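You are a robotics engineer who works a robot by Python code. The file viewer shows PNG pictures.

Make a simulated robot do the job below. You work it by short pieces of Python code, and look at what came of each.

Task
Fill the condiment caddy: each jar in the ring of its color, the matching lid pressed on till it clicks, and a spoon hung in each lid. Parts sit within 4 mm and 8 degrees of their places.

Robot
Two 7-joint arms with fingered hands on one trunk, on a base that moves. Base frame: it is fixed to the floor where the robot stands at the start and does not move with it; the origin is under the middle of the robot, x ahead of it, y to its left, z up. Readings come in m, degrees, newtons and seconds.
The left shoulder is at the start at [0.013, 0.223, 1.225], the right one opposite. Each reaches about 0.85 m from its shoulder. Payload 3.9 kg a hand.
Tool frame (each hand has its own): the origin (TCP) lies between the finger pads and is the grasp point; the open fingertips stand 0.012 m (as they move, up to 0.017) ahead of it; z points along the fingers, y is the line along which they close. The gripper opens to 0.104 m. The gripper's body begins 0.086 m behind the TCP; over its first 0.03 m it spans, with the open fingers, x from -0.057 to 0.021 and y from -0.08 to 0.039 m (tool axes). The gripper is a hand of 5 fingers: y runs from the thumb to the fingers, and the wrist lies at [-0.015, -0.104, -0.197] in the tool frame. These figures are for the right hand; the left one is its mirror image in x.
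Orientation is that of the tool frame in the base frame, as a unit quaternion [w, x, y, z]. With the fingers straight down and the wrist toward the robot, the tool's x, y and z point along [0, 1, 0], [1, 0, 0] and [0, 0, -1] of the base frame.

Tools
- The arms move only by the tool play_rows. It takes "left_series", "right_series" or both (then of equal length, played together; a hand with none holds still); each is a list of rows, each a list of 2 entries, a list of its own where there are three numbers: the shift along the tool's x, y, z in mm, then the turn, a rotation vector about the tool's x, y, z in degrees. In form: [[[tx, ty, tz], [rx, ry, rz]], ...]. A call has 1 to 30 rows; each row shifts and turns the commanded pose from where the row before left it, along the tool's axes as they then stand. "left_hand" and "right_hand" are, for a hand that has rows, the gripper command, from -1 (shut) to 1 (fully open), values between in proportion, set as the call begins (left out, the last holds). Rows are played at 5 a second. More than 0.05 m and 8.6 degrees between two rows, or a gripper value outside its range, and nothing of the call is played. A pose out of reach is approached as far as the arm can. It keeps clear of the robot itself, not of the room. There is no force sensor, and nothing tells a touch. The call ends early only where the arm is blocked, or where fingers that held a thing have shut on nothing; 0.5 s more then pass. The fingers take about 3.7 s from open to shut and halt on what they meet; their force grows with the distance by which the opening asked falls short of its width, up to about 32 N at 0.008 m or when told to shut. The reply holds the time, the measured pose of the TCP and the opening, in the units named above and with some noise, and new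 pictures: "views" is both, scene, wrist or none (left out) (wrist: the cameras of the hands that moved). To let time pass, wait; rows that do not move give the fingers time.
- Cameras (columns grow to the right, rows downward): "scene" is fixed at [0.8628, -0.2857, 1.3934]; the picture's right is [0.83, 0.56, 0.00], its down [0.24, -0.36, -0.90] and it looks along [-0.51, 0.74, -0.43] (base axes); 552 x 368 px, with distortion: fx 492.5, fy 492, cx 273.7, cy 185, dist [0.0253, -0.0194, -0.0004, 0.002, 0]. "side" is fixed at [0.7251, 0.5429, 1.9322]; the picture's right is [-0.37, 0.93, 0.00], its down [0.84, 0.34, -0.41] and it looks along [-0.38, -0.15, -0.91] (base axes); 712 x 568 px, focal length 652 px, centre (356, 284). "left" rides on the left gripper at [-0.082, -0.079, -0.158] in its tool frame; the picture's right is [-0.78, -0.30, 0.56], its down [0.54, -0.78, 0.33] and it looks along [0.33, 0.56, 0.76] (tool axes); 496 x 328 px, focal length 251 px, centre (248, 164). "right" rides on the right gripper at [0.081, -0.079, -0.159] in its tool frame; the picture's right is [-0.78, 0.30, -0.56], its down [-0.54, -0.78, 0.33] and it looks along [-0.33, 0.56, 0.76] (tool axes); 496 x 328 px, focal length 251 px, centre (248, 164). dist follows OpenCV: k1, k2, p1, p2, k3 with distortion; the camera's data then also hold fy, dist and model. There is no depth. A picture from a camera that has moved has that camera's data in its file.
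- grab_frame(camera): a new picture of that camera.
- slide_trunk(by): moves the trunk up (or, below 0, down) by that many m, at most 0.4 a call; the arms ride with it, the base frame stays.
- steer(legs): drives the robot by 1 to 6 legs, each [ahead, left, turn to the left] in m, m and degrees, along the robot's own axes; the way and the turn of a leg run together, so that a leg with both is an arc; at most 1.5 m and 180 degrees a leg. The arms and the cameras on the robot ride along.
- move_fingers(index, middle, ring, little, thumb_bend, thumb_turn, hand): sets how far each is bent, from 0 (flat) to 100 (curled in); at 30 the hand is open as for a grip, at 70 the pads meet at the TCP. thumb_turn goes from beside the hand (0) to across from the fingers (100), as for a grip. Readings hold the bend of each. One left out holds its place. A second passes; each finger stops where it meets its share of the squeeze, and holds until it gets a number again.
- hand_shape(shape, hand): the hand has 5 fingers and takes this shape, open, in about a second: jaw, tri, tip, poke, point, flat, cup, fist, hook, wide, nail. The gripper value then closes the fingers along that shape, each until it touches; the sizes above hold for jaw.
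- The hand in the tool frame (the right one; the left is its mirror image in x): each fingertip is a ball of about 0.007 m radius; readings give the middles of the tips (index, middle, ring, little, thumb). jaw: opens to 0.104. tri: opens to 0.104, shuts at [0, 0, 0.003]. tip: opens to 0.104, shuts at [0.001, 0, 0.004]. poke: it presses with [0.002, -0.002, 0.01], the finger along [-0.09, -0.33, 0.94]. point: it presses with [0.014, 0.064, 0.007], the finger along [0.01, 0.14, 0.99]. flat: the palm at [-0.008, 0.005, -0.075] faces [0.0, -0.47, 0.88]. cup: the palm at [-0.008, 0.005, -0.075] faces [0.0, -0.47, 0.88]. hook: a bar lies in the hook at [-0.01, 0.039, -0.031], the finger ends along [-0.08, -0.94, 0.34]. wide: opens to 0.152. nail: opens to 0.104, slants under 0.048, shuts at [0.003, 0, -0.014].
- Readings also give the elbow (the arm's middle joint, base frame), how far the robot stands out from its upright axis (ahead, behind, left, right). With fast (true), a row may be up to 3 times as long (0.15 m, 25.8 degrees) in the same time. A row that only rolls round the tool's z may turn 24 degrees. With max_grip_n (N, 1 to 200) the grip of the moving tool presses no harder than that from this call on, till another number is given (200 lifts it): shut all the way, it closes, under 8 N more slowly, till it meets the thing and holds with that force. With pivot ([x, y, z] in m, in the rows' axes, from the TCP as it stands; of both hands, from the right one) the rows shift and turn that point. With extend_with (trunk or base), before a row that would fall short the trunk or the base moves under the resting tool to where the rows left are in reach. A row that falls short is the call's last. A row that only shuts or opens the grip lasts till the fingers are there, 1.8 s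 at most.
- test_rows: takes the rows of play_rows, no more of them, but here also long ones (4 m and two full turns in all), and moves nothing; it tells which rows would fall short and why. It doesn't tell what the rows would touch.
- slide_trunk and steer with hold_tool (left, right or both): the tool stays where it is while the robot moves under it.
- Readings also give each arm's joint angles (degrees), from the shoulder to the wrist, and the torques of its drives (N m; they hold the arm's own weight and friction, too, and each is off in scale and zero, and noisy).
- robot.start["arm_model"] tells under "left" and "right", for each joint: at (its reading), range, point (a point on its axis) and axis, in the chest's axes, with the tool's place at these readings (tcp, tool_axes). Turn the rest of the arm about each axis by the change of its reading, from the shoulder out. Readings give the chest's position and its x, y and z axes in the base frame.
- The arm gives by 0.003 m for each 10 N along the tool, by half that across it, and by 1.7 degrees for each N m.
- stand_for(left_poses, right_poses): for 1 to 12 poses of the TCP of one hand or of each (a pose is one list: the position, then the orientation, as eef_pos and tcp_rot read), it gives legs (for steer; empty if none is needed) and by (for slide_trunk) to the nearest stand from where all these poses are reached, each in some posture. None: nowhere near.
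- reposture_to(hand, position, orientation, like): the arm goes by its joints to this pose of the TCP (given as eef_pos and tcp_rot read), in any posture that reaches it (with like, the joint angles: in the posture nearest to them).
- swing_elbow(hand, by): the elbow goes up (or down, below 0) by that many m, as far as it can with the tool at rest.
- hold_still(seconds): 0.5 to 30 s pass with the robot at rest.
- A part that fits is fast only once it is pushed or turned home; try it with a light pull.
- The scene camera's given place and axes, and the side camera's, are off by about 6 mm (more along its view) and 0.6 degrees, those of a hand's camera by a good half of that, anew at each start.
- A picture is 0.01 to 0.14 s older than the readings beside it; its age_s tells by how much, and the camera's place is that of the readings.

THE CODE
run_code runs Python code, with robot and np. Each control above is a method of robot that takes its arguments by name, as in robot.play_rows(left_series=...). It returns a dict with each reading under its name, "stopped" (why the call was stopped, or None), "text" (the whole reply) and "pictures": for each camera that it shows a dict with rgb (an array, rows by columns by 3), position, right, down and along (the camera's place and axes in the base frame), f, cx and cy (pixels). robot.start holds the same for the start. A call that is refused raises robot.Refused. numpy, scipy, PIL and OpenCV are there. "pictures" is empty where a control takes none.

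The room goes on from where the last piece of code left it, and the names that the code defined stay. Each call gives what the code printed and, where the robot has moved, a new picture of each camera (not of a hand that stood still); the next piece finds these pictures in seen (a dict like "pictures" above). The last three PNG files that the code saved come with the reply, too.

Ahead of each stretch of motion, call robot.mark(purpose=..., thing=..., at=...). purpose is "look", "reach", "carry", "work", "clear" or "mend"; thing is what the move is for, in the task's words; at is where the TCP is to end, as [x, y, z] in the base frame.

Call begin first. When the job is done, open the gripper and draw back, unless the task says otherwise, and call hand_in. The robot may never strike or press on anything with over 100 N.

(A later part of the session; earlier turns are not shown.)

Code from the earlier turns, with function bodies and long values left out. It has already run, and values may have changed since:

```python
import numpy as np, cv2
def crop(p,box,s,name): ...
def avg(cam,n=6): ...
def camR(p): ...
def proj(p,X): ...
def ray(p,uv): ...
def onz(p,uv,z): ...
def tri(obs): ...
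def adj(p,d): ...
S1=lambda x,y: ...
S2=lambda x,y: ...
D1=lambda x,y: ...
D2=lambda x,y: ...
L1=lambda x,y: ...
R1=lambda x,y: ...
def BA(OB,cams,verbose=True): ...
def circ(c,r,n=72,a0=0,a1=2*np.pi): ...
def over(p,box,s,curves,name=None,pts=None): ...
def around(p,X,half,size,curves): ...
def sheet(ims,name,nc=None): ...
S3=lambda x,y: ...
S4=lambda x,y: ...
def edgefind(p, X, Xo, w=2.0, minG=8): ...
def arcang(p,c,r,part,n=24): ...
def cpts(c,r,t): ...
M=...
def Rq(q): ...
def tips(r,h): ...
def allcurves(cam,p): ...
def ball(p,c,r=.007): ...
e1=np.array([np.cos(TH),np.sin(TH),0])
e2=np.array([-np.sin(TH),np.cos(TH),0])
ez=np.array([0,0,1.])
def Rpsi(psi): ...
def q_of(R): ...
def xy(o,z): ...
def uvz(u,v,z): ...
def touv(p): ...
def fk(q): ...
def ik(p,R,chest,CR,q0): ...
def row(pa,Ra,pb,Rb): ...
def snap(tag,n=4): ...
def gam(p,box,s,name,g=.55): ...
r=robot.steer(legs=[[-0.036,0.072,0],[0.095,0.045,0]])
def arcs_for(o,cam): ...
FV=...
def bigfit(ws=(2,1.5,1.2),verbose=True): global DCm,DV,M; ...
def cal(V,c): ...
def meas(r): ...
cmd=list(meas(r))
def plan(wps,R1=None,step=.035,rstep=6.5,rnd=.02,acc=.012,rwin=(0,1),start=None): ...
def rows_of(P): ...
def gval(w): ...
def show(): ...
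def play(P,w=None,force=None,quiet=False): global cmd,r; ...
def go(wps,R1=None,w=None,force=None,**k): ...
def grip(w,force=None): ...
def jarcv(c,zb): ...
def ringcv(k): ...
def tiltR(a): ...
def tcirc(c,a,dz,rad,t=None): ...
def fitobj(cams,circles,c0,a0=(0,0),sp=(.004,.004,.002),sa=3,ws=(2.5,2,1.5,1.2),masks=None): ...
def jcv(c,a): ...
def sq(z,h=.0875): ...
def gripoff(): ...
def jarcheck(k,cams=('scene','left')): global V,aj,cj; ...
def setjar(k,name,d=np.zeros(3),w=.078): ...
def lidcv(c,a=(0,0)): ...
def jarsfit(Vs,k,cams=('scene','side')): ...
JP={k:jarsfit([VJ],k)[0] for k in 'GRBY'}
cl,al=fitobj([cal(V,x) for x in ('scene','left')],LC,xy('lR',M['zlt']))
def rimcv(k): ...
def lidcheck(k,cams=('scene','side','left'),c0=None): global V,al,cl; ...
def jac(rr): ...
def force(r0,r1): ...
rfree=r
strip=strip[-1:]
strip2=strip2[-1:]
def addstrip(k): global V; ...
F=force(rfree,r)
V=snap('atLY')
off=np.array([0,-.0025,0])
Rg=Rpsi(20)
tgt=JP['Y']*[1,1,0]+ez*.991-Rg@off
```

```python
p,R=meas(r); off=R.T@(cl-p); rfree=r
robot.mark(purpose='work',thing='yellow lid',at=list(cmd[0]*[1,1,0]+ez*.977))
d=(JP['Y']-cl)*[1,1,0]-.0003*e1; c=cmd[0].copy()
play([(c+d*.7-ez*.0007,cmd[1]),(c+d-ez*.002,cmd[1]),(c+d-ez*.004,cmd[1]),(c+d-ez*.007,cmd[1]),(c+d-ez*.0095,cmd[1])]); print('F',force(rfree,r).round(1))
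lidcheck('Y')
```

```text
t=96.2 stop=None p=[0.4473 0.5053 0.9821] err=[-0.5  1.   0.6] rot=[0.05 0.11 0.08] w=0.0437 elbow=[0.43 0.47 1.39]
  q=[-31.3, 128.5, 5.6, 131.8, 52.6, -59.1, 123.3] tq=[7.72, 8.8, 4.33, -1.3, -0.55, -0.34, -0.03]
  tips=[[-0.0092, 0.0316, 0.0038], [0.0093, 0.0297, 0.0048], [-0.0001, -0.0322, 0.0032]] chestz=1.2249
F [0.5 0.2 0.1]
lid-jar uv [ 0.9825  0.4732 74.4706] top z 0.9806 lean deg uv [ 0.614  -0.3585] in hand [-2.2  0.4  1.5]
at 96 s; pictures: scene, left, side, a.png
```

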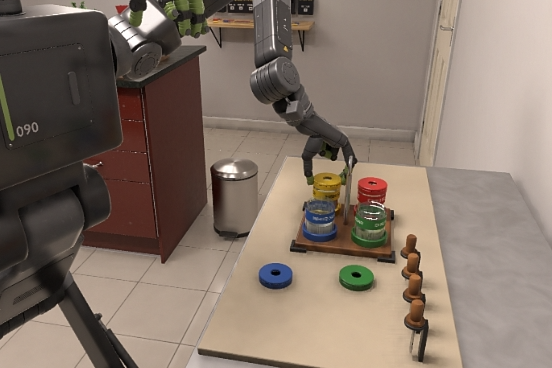

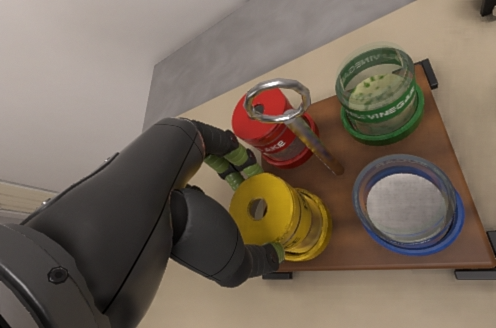

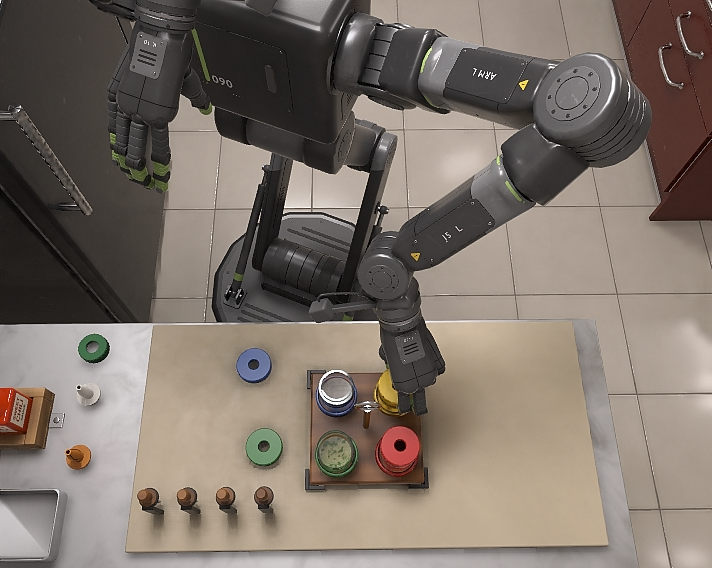

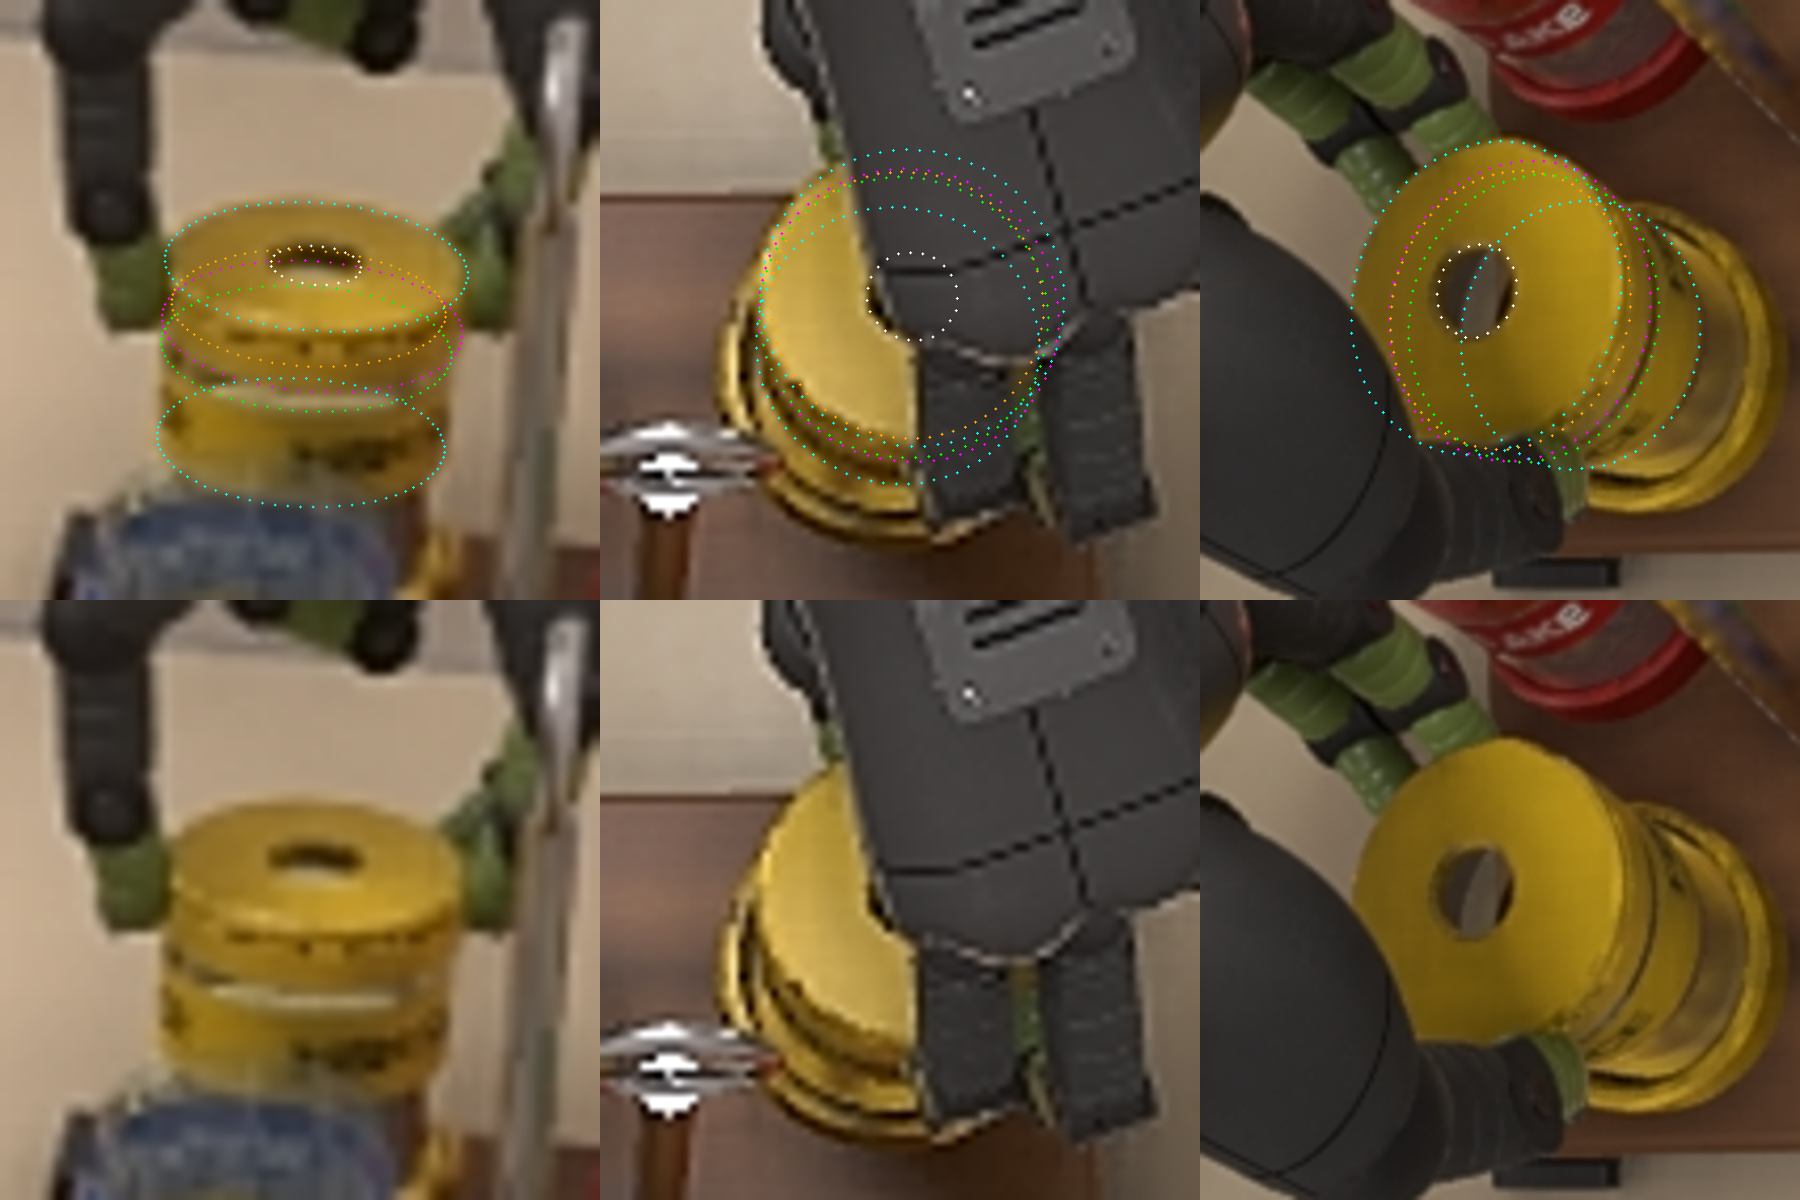

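```python
def presslid(k,d=np.zeros(3)):
    global strip,strip2,zpress
    rf=r; strip=[];strip2=[]
    zc=r['left_eef_pos'][2]-(cl[2]-.9785); c=cmd[0]+d; zt=zc-.0125
    play([(np.r_[c[:2],c[2]+(zt-c[2])*f],cmd[1]) for f in (.04,.15,.32,.52,.72,.88,1,1)],w=0,force=200); F=force(rf,r); print('F',F.round(1)); addstrip(k)
    zpress=r['left_eef_pos'][2]
    if F[2]>14:
        go([cmd[0]*[1,1,0]+ez*(zpress+.008)],acc=.004,step=.006); print('F',force(rf,r).round(1)); addstrip(k)
    sheet(strip+strip2,'a.png',len(strip))
presslid('Y',(JP['Y']-cl)*[.8,.8,0])
```

```text
t=97.9 stop=None p=[0.4469 0.5029 0.9772] err=[-0.4 -0.7  9.7] rot=[ 0.39 -0.54 -0.03] w=0.0411 elbow=[0.43 0.47 1.38]
  q=[-33.0, 128.1, 6.3, 131.6, 50.6, -59.6, 124.6] tq=[1.26, 5.44, 0.75, 0.72, 0.46, 0.73, -0.05]
  tips=[[-0.0097, 0.0309, 0.0044], [0.01, 0.0303, 0.0028], [0.0008, -0.0314, 0.0025]] chestz=1.2239
F [-2.2  0.5 18.7]
t=99.2 stop=None p=[0.4467 0.5039 0.984 ] err=[-0.6  0.3 -1.2] rot=[0.09 0.21 0.18] w=0.0408 elbow=[0.43 0.47 1.39]
  q=[-30.3, 129.2, 5.3, 132.2, 53.4, -58.8, 123.3] tq=[9.15, 8.78, 4.23, -0.81, -0.62, -0.32, 0.01]
  tips=[[-0.0097, 0.0309, 0.0044], [0.01, 0.0303, 0.0028], [0.0011, -0.0305, 0.0029]] chestz=1.2242
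F [ 1.2  0.8 -2.9]
at 99 s; pictures: scene, left, side, a.png
```

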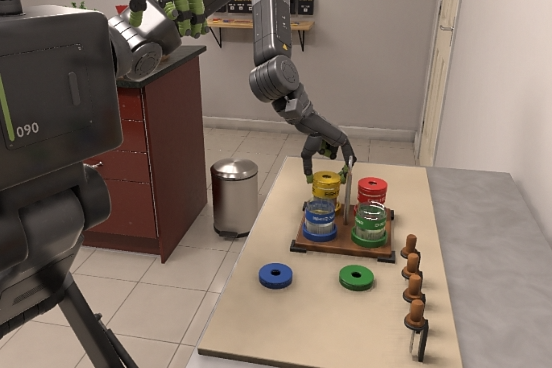

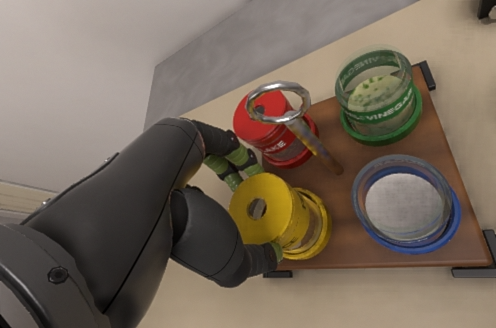

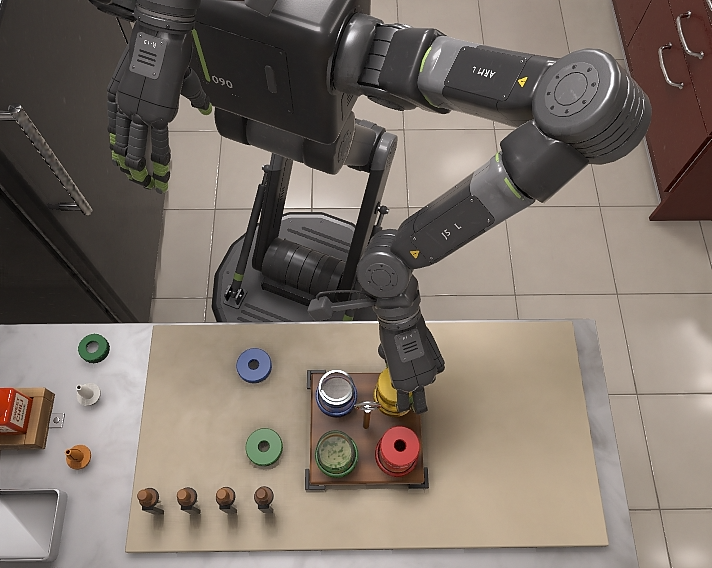

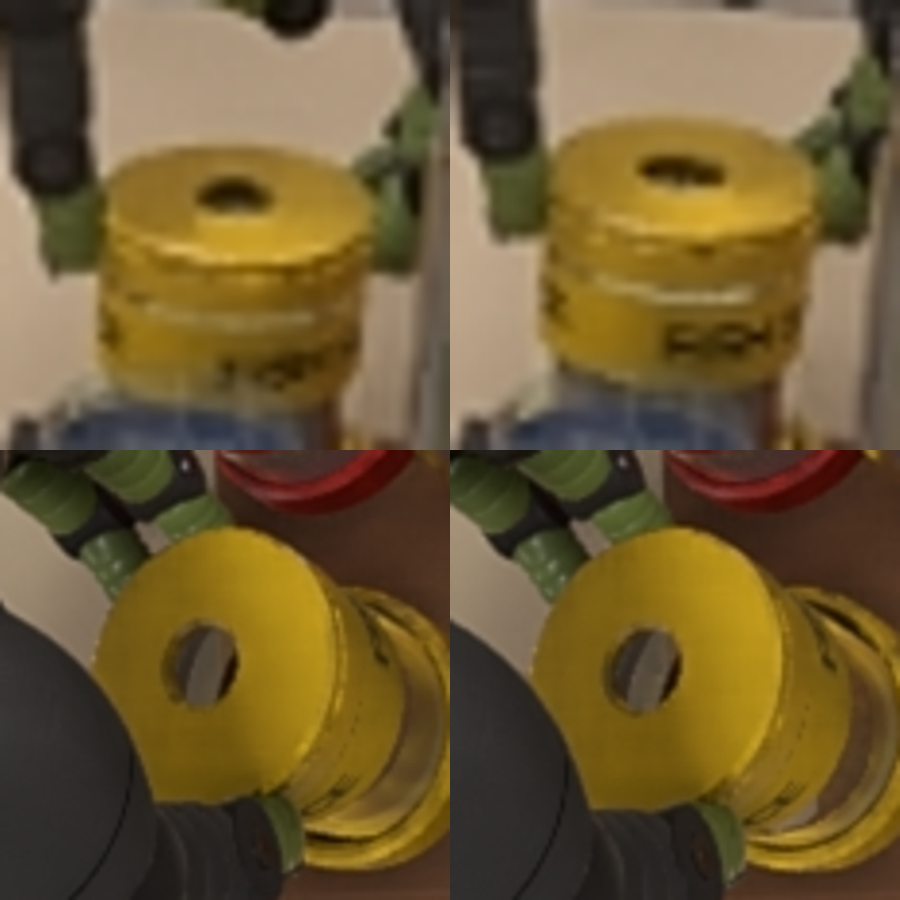

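```python
def setback(name,d=np.zeros(3)):
    go([(cmd[0]+d)*[1,1,0]+ez*(zpress+.0006)],acc=.003,step=.004)
    robot.mark(purpose='clear',thing=name,at=list(cmd[0]+ez*.03))
    grip(.078)
setback('yellow lid')
robot.mark(purpose='reach',thing='blue lid',at=list(xy('lB',.904)))
Rg=Rpsi(-55); tgt=xy('lB',.9042)-Rg@np.array([0,-.002,0])
go([cmd[0]+ez*.036,uvz(.555,.28,1.022),uvz(.545,.12,1.015),tgt+ez*.06,tgt],Rg,rwin=(.15,.8),rnd=.016,acc=.009)
V=snap('atLB')
sheet([around(cal(V,c),xy('lB',.91),.06,600,lidcv(xy('lB',M['zlt']))) for c in ['scene','side','left']]+[around(cal(V,c),xy('rY',.96),.06,600,lidcv(xy('rY',.9785))) for c in ['scene','side']],'a.png',3)
```

```text
t=100.1 stop=None p=[0.4476 0.5033 0.979 ] err=[ 0.3 -0.3  1.2] rot=[0.15 0.06 0.18] w=0.0404 elbow=[0.43 0.47 1.39]
  q=[-31.7, 129.0, 5.6, 132.0, 52.1, -58.9, 124.2] tq=[7.71, 8.48, 4.09, -1.34, -0.54, -0.32, -0.02]
  tips=[[-0.0097, 0.0309, 0.0044], [0.01, 0.0303, 0.0028], [0.0011, -0.0305, 0.0029]] chestz=1.2244
t=101.8 stop=None p=[0.4472 0.504  0.9788] err=[-0.1  0.4  1. ] rot=[0.09 0.21 0.18] w=0.0778 elbow=[0.43 0.47 1.39]
  q=[-31.9, 129.0, 5.6, 131.9, 52.2, -58.9, 124.2] tq=[8.43, 8.26, 4.26, -1.1, -0.63, -0.38, -0.06]
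  tips=[[-0.0078, 0.0467, 0.0042], [0.0077, 0.0461, 0.0043], [-0.0002, -0.0479, 0.0028]] chestz=1.2244
t=106.6 stop=None p=[0.4852 0.2688 0.9053] err=[-0.5  0.   1.1] rot=[-0.2  -0.11  0.16] w=0.0776 elbow=[0.52 0.38 1.31]
  q=[-66.7, 140.8, 34.9, 121.8, 28.4, -30.7, 89.8] tq=[9.53, 1.97, 3.9, -0.03, -0.2, 0.0, -0.05]
  tips=[[-0.0078, 0.0467, 0.0042], [0.0077, 0.0461, 0.0043], [-0.0002, -0.0479, 0.0028]] chestz=1.225
at 107 s; pictures: scene, left, side, a.png
```

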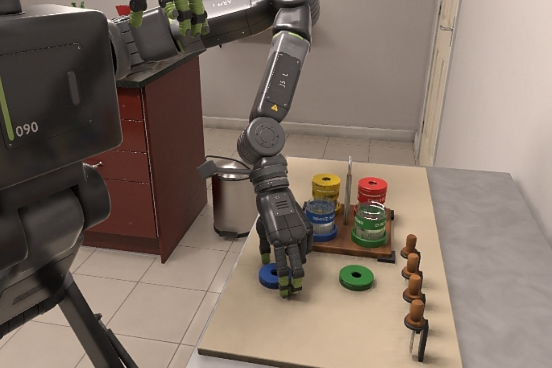

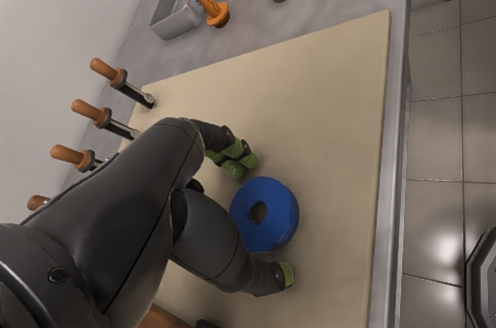

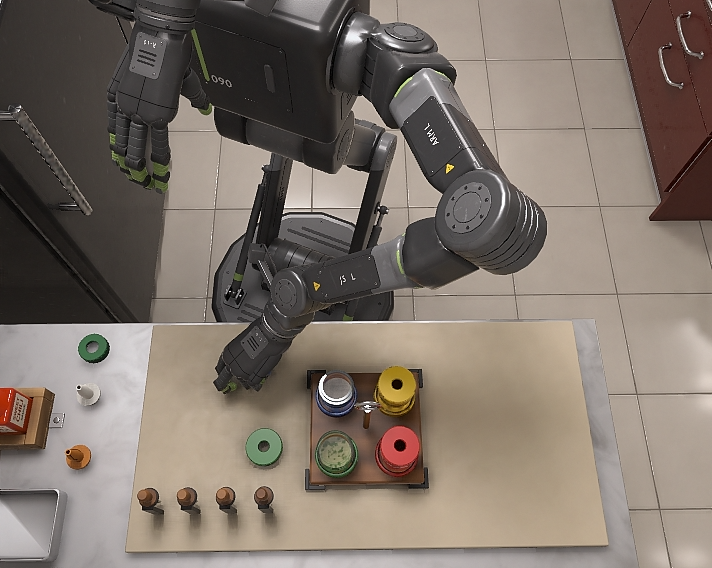

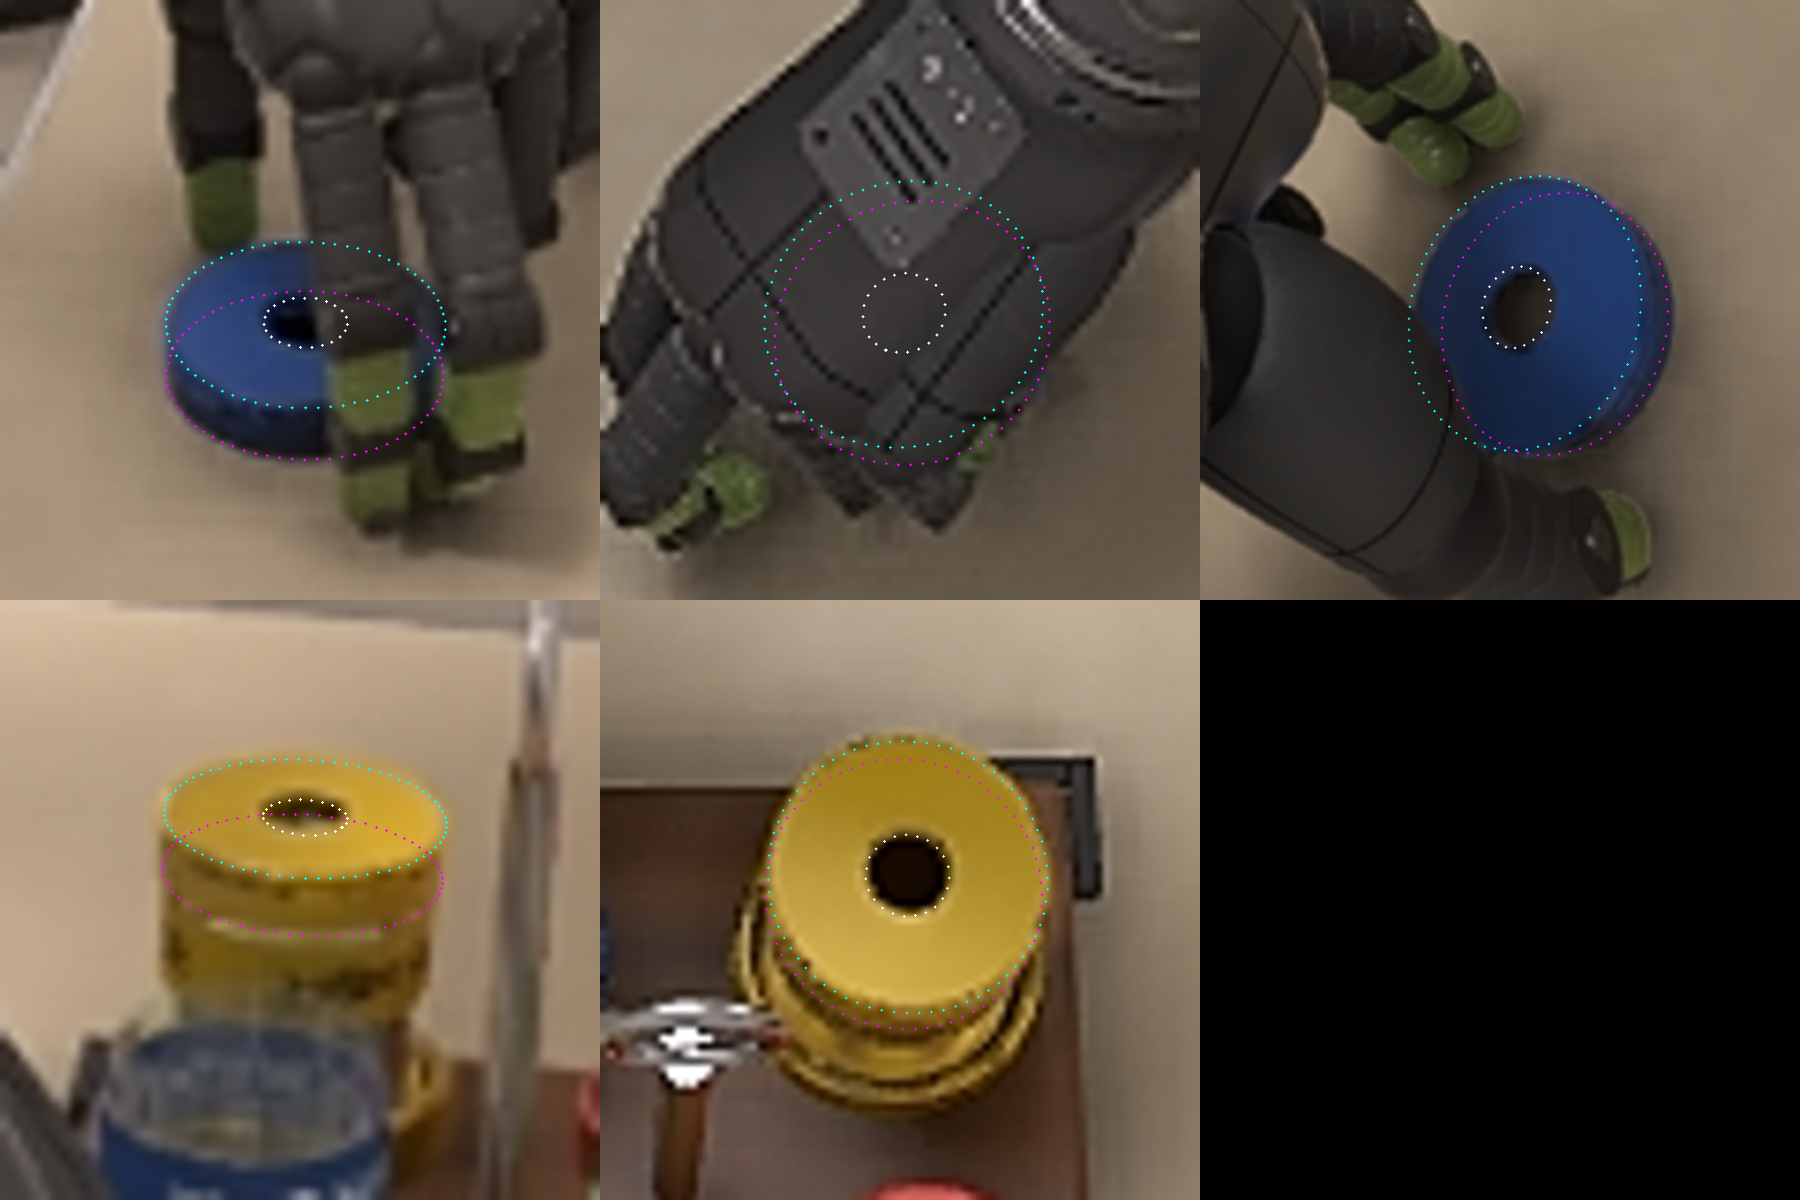

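```python
FV.append(('left',V['left'],'lB s1 s2 s3')); VSP=V
play([tuple(cmd)]*8,w=0,force=24)
assert .04<r['left_grip_width']<.056
off=gripoff()+[0,.0005,0]; print(off)
Rg=Rpsi(-90); tgt=JP['B']*[1,1,0]+ez*.992-Rg@off
robot.mark(purpose='carry',thing='blue lid',at=list(tgt*[1,1,0]+ez*.978))
go([cmd[0]+ez*.075,uvz(.58,.12,1.012),tgt+ez*.02-.006*e2,tgt],Rg,rwin=(.15,.75),rnd=.016)
lidcheck('B',('scene','left'))
```

```text
t=110.0 stop=None p=[0.4857 0.2687 0.9056] err=[ 0.  -0.1  1.4] rot=[-0.1  -0.06  0.  ] w=0.0429 elbow=[0.52 0.37 1.31]
  q=[-66.5, 141.1, 34.8, 121.7, 28.9, -30.5, 89.7] tq=[10.36, 2.51, 3.75, 0.11, -0.2, -0.02, -0.07]
  tips=[[-0.0084, 0.0294, 0.0041], [0.0095, 0.0281, 0.0034], [0.0003, -0.0344, 0.003]] chestz=1.2249
[ 0.     -0.0018  0.    ]
Traceback (most recent call last):
  File "code43", line 8, in <module>
    go([cmd[0]+ez*.075,uvz(.58,.12,1.012),tgt+ez*.02-.006*e2,tgt],Rg,rwin=(.15,.75),rnd=.016)
    ~~^^^^^^^^^^^^^^^^^^^^^^^^^^^^^^^^^^^^^^^^^^^^^^^^^^^^^^^^^^^^^^^^^^^^^^^^^^^^^^^^^^^^^^^
  File "code15", line 41, in go
    def go(wps,R1=None,w=None,force=None,**k): play(plan(wps,R1,**k),w,force)
                                               ~~~~^^^^^^^^^^^^^^^^^^^^^^^^^^
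  File "code15", line 36, in play
    if not t.startswith('every row'): raise Exception(t)
                                      ^^^^^^^^^^^^^^^^^^
Exception: left hand would fall short: row 6 (row 6: joint 2 at its end (1 is at the shoulder); short by 0.021 m and 5.0 degrees; another posture of the arm reaches the last pose; with extend_with the robot looks for a place from which the rows are in reach)
left fingertips at the last pose, as now bent (base frame): [[0.487, 0.386, 0.988], [0.503, 0.394, 0.989], [0.505, 0.431, 1.057], [0.516, 0.436, 1.063], [0.47, 0.448, 0.989]]
at 110 s; pictures: scene, left, side
```

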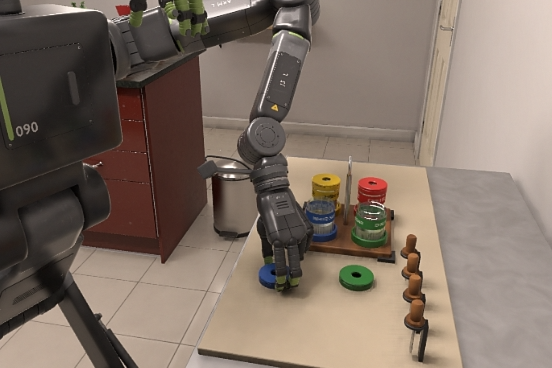

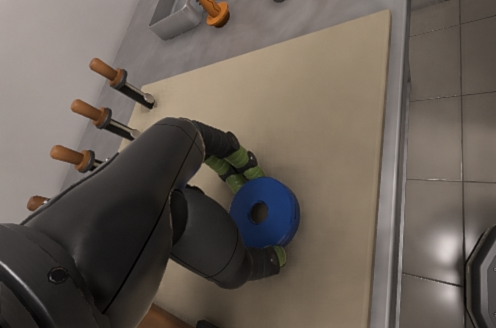

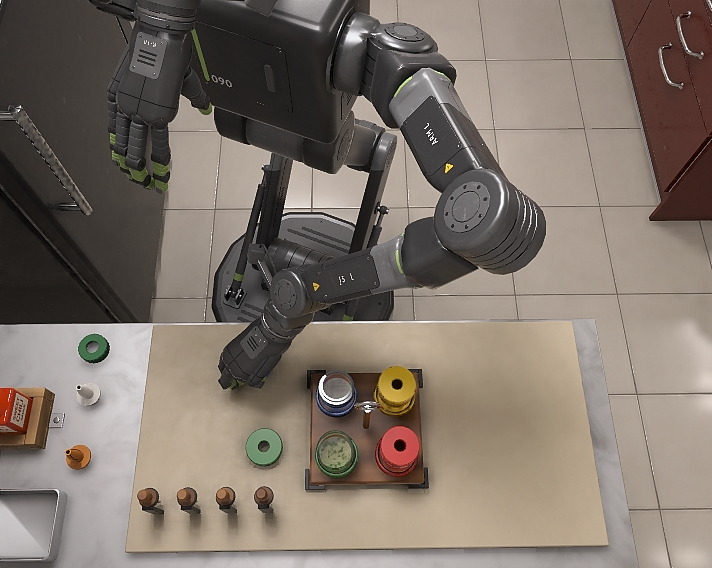

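```python
def tst(P): return robot.test_rows(left_series=rows_of(P))['text'].split('\n')[0][:200]
for name,wp,rw in [('early turn',[cmd[0]+ez*.075,uvz(.58,.12,1.012),tgt+ez*.02-.006*e2,tgt],(.03,.4)),
   ('near',[cmd[0]+ez*.05,uvz(.535,.11,1.0),uvz(.545,.18,1.01),tgt+ez*.016-.006*e1,tgt],(.05,.6)),
   ('nearer',[cmd[0]+ez*.04,uvz(.52,.11,.99),uvz(.525,.19,1.01),tgt+ez*.016-.006*e1,tgt],(.05,.55))]:
    P_=plan(wp,Rg,rwin=rw,rnd=.016); P_.append((tgt-ez*.026,Rg)); print(name,len(P_),tst(P_))
ch=np.array(r['chest position']); CR=np.array(r['chest axes']).T; qn=np.array(r['left_joint angles'])
print(ik(tgt,Rg,ch,CR,qn))
def simre(pa,Ra,qa,pb,Rb,qb):
    qa=ik(pa,Ra,ch,CR,np.array(qa))[0]; qb=ik(pb,Rb,ch,CR,np.array(qb))[0]; print(qa.round(0),qb.round(0))
    for f in np.linspace(0,1,9):
        p,R,pts=fk(qa+(qb-qa)*f); print(touv(ch+CR@p).round(3),'tilt',np.degrees(np.arccos(-(CR@R)[2,2])).round(0),'elbow',touv(ch+CR@pts[3]).round(2))
simre(uvz(.53,.19,1.12),Rpsi(-90),qn,uvz(.55,.12,1.12),Rpsi(-60),[20,65,0,115,85,-85,-10])
```

```text
early turn 19 left hand would fall short: row 6 (row 6: joint 2 at its end (1 is at the shoulder); short by 0.012 m and 5.0 degrees; another posture of the arm reaches the last pose; with extend_with the robot look
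near 14 every row is in reach
nearer 15 every row is in reach
(array([-36.8729, 137.4163,   1.1869, 106.4412,   7.0091,  31.2339,  79.6436]), np.float64(0.0006332887629826208), array([0.2494, 0.5682, 1.4048]))
[ -7. 144.  -7. 121.   4.  39.  95.] [  52.   46.  -19.  127.   74. -103.   19.]
[0.53 0.19 1.12] tilt 1.0 elbow [0.34 0.44 1.48]
[0.599 0.172 1.165] tilt 23.0 elbow [0.33 0.5  1.44]
[0.657 0.187 1.206] tilt 38.0 elbow [0.33 0.55 1.38]
[0.697 0.217 1.221] tilt 45.0 elbow [0.33 0.58 1.32]
[0.713 0.235 1.205] tilt 42.0 elbow [0.35 0.58 1.25]
[0.705 0.226 1.171] tilt 33.0 elbow [0.38 0.57 1.19]
[0.671 0.191 1.138] tilt 22.0 elbow [0.41 0.54 1.14]
[0.615 0.149 1.121] tilt 11.0 elbow [0.45 0.49 1.11]
[0.55 0.12 1.12] tilt 1.0 elbow [0.48 0.42 1.1 ]
at 110 s; pictures: scene, side
```

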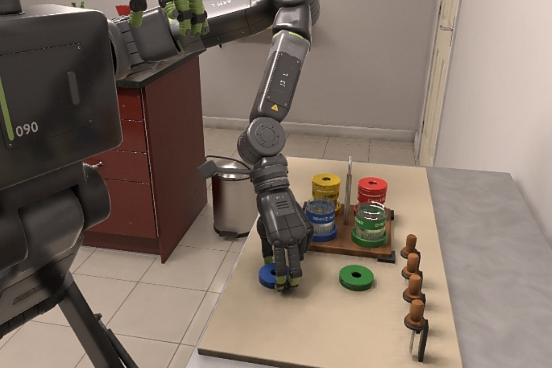

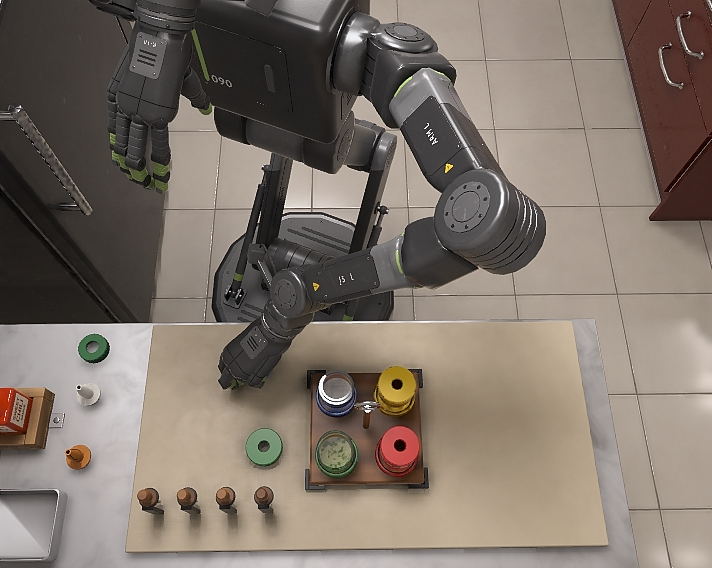

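```python
go([cmd[0]+ez*.05,uvz(.535,.11,1.0),uvz(.545,.18,1.01),tgt+ez*.016-.006*e1,tgt],Rg,rwin=(.05,.6),rnd=.016)
lidcheck('B',('scene','left'))
```

```text
t=113.0 stop=None p=[0.485  0.4174 0.9923] err=[1.8 1.1 0.3] rot=[0.09 0.14 0.18] w=0.0427 elbow=[0.45 0.43 1.4 ]
  q=[-36.8, 137.0, 2.1, 106.5, 4.8, 31.0, 82.1] tq=[10.69, 7.38, 3.99, -2.28, 0.3, 0.13, -0.06]
  tips=[[-0.0084, 0.0294, 0.0041], [0.0086, 0.0279, 0.004], [0.0003, -0.0344, 0.003]] chestz=1.2253
lid-jar uv [-0.1809  0.7975 85.7408] top z 0.9919 lean deg uv [-0.4721 -1.0987] in hand [-2.3 -2.3  0.4]
at 113 s; pictures: scene, left, side, a.png
```

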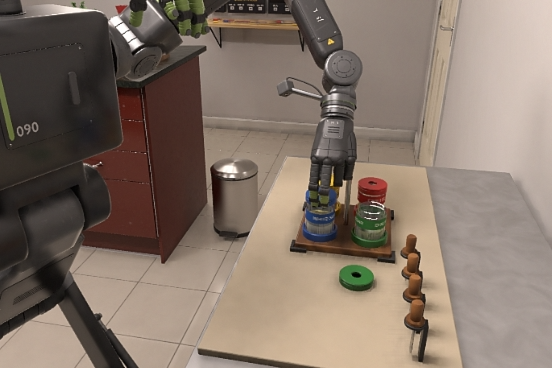

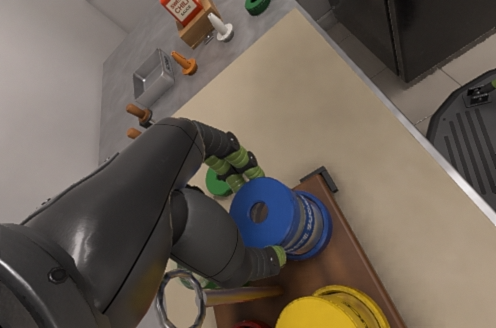

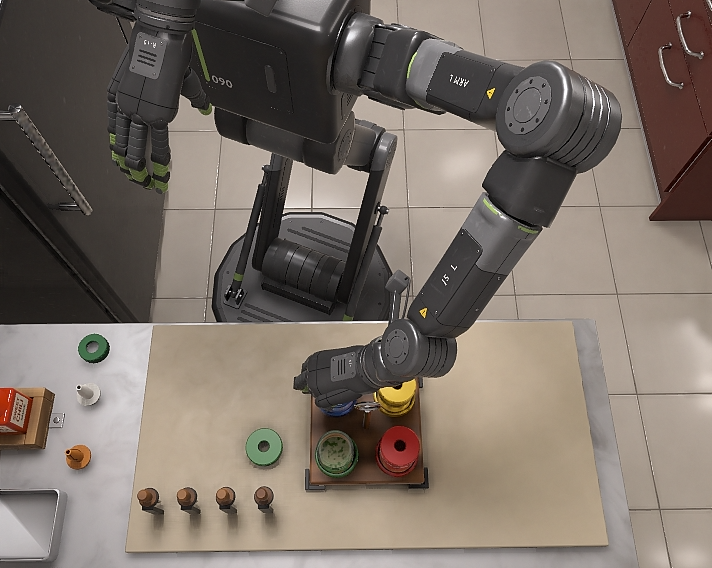

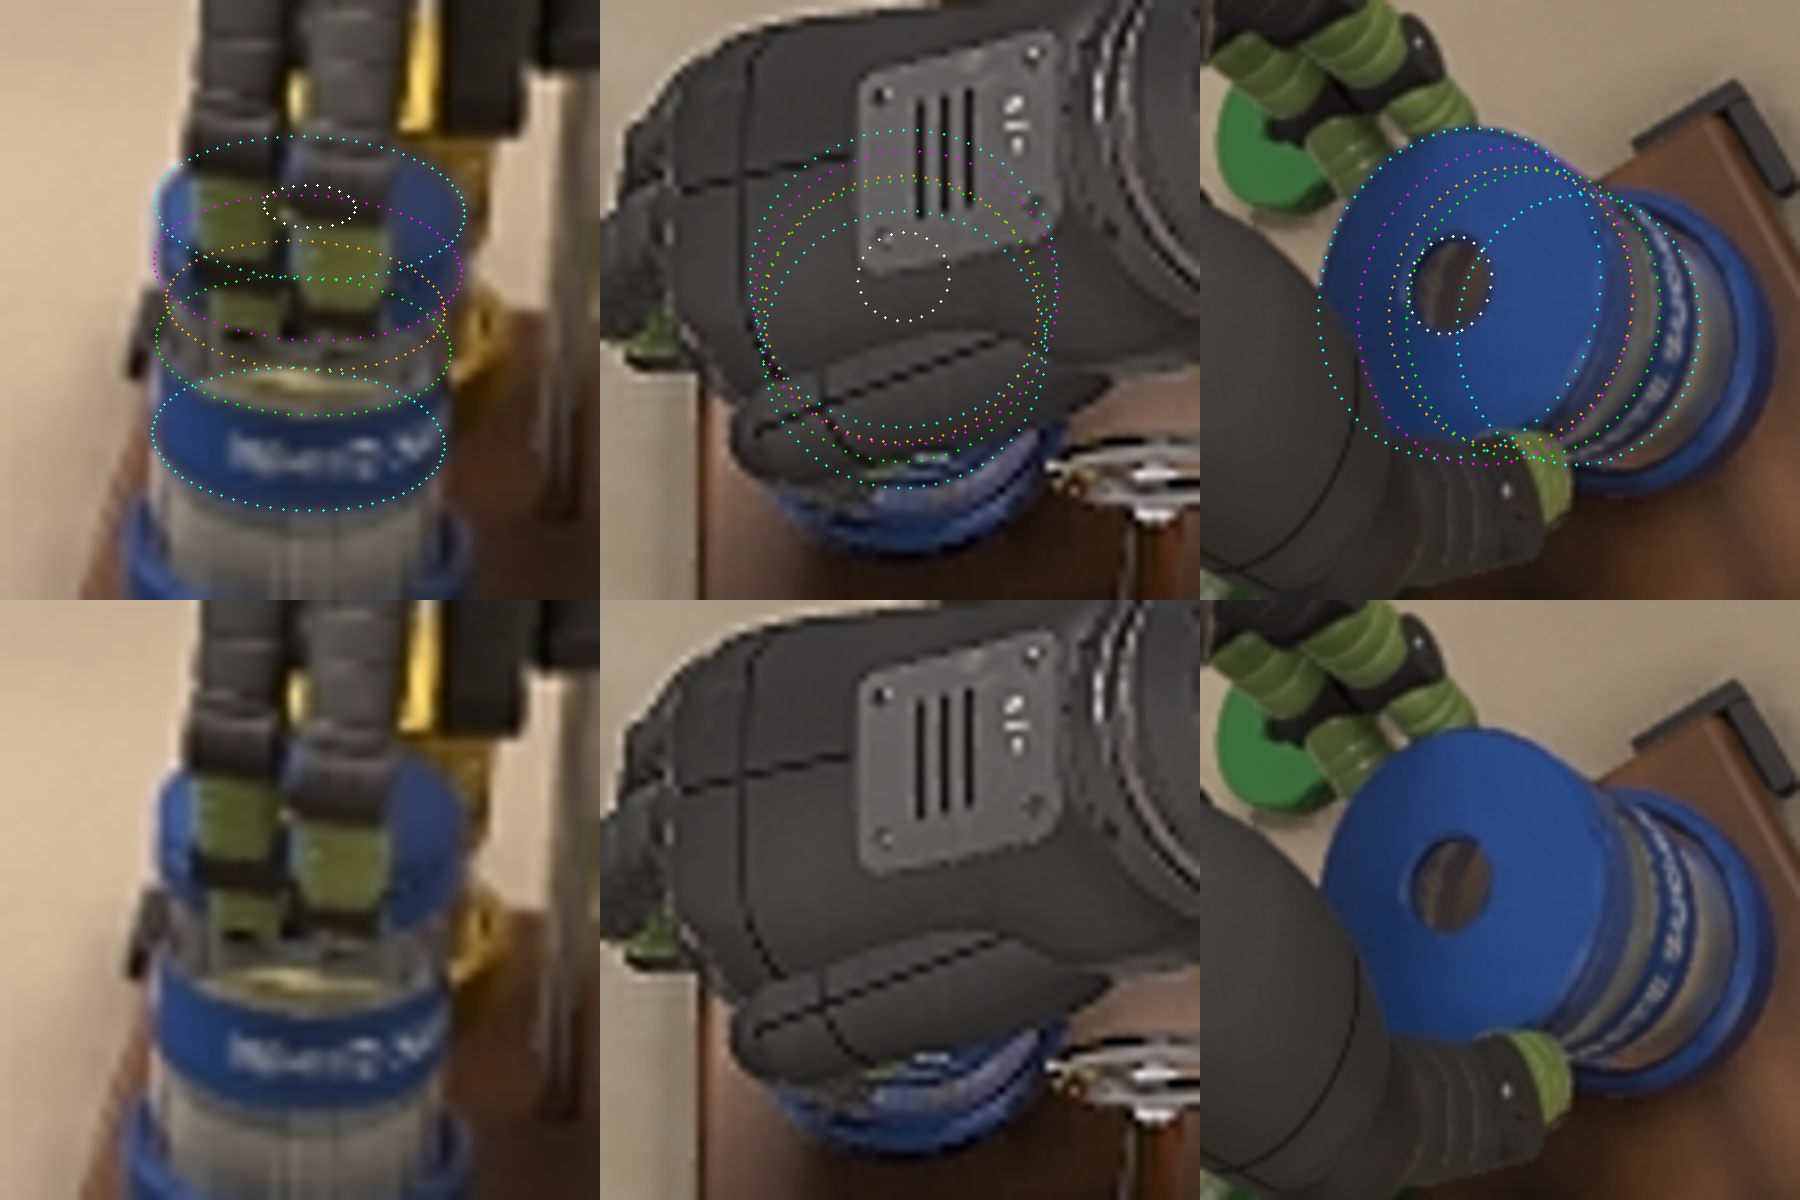

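```python
def lowerlid(k,name,cams):
    global off,rfree
    p,R=meas(r); off=R.T@(cl-p); rfree=r
    robot.mark(purpose='work',thing=name,at=list(cmd[0]*[1,1,0]+ez*.977))
    d=(JP[k]-cl)*[1,1,0]; c=cmd[0].copy(); h=cl[2]-.9807
    play([(c+d*a-ez*h*f,cmd[1]) for a,f in [(.7,.07),(1,.22),(1,.45),(1,.75),(1,1)]]); F=force(rfree,r); print('F',F.round(1))
    lidcheck(k,cams); return F
F=lowerlid('B','blue lid',('scene','left'))
if F[2]<4 and cl[2]<.982 and np.linalg.norm((JP['B']-cl)[:2])<.002: presslid('B',(JP['B']-cl)*[.6,.6,0])
```

```text
t=114.3 stop=None p=[0.4848 0.4158 0.9812] err=[1.2 0.2 0.4] rot=[0.09 0.14 0.18] w=0.0427 elbow=[0.46 0.43 1.39]
  q=[-38.9, 136.4, 3.0, 106.2, 4.8, 29.7, 81.2] tq=[10.41, 6.77, 4.07, -2.13, 0.21, 0.09, -0.07]
  tips=[[-0.0084, 0.0294, 0.0041], [0.0086, 0.0279, 0.004], [0.0003, -0.0344, 0.003]] chestz=1.2253
F [-0.1  0.1  0.9]
lid-jar uv [ 0.1323  0.304  74.0554] top z 0.9803 lean deg uv [0.302  0.0166] in hand [-1.2 -3.2  1. ]
t=116.0 stop=None p=[0.486  0.4149 0.9773] err=[ 2.4 -0.5 10.4] rot=[ 0.09 -0.45  0.18] w=0.0406 elbow=[0.46 0.43 1.39]
  q=[-39.9, 135.9, 3.7, 106.0, 4.8, 29.1, 80.5] tq=[1.68, 5.51, -0.91, 0.32, -0.88, -0.26, -0.26]
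  tips=[[-0.0084, 0.0286, 0.0044], [0.0082, 0.0269, 0.0037], [0.002, -0.0353, 0.0023]] chestz=1.2241
F [ 0.5  0.9 21. ]
t=117.5 stop=None p=[0.484  0.4148 0.9848] err=[ 0.4 -0.6 -0.5] rot=[-0.14  0.09  0.18] w=0.0397 elbow=[0.45 0.43 1.4 ]
  q=[-38.3, 136.6, 2.8, 106.6, 5.0, 29.8, 81.4] tq=[11.26, 8.13, 4.23, -2.33, 0.31, 0.16, -0.03]
  tips=[[-0.0089, 0.0278, 0.0044], [0.0082, 0.0282, 0.0023], [0.0023, -0.0338, 0.0029]] chestz=1.2242
F [ 0.3 -0.3 -2.2]
at 118 s; pictures: scene, left, side, a.png
```

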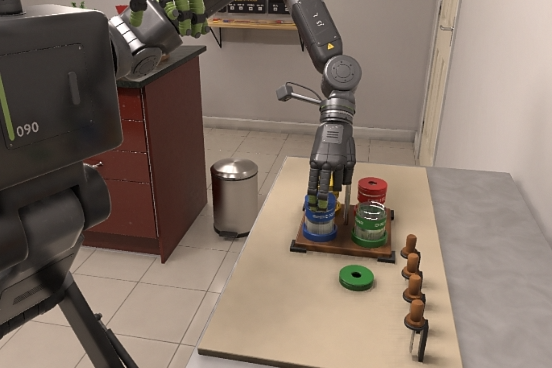

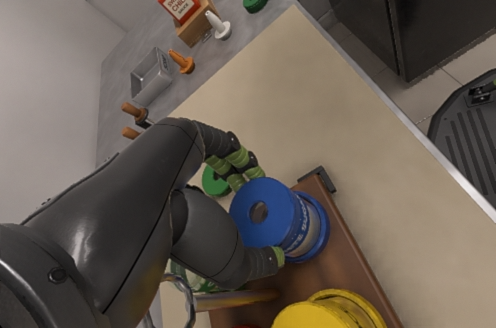

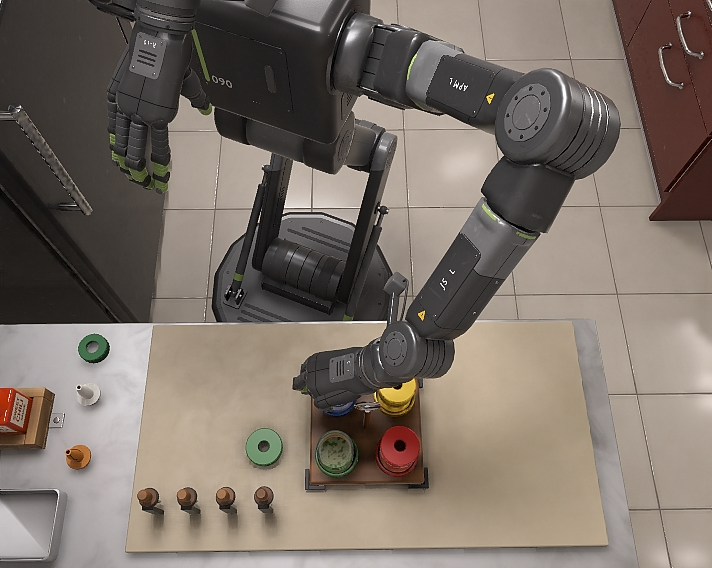

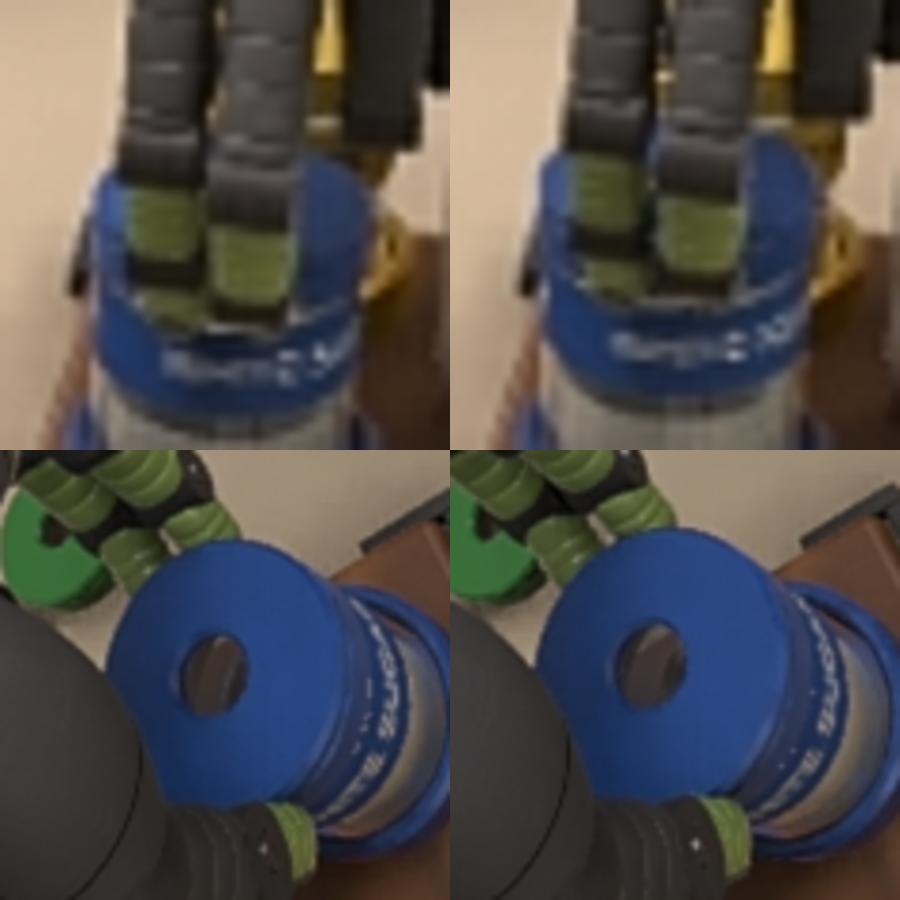

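```python
setback('blue lid')
Rg=Rpsi(-20); tgt=xy('lG',.9042)-Rg@np.array([0,-.002,0])
print('direct',tst(plan([cmd[0]+ez*.036,uvz(.61,.15,1.015),tgt+ez*.08,tgt],Rg,rwin=(.25,.8))))
for up in [uvz(.57,.195,1.12),uvz(.54,.195,1.12),uvz(.52,.2,1.12)]:
    print(touv(up),tst(plan([cmd[0]+ez*.036,up],rnd=.014)))
simre(uvz(.54,.195,1.12),Rpsi(-90),r['left_joint angles'],tgt*[1,1,0]+ez*1.12,Rg,[75,38,-50,105,50,-95,50])
```

```text
t=118.5 stop=None p=[0.4858 0.4158 0.979 ] err=[2.2 0.4 1.1] rot=[-0.22 -0.05  0.18] w=0.039 elbow=[0.46 0.43 1.4 ]
  q=[-39.1, 136.3, 3.2, 106.4, 4.9, 29.4, 80.9] tq=[8.53, 6.79, 3.78, -1.25, 0.06, 0.21, -0.05]
  tips=[[-0.0087, 0.0281, 0.0043], [0.0082, 0.0282, 0.0023], [0.0023, -0.0338, 0.0029]] chestz=1.2243
t=120.2 stop=None p=[0.4851 0.4159 0.9782] err=[1.5 0.5 0.3] rot=[-0.02  0.11  0.18] w=0.0761 elbow=[0.46 0.43 1.39]
  q=[-39.3, 136.4, 3.1, 106.4, 4.9, 29.3, 80.9] tq=[11.39, 7.63, 4.31, -1.65, 0.35, 0.19, -0.04]
  tips=[[-0.009, 0.0462, 0.004], [0.0079, 0.0458, 0.004], [0.0001, -0.0468, 0.0025]] chestz=1.2242
direct left hand would fall short: row 13, 14, 15, 16, 17, 18 (row 13: joint 2, 7 at its end (1 is at the shoulder); short by 0.013 m and 6.0 degrees; another posture of the arm reaches the last pose; with e
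[0.57  0.195 1.12 ] every row is in reach
[0.54  0.195 1.12 ] every row is in reach
[0.52 0.2  1.12] every row is in reach
[ -8. 144.  -7. 119.   4.  40.  93.] [ 74.  43. -50. 104.  53. -98.  48.]
[0.54  0.195 1.12 ] tilt 1.0 elbow [0.35 0.44 1.48]
[0.629 0.207 1.17 ] tilt 23.0 elbow [0.32 0.51 1.44]
[0.701 0.249 1.209] tilt 39.0 elbow [0.32 0.56 1.38]
[0.752 0.295 1.215] tilt 45.0 elbow [0.33 0.58 1.31]
[0.783 0.314 1.188] tilt 44.0 elbow [0.35 0.58 1.24]
[0.795 0.29  1.148] tilt 36.0 elbow [0.39 0.56 1.19]
[0.783 0.227 1.116] tilt 26.0 elbow [0.44 0.52 1.16]
[0.745 0.15  1.106] tilt 13.0 elbow [0.48 0.46 1.15]
[0.686 0.083 1.12 ] tilt 1.0 elbow [0.52 0.39 1.17]
at 120 s; pictures: scene, left, side
```

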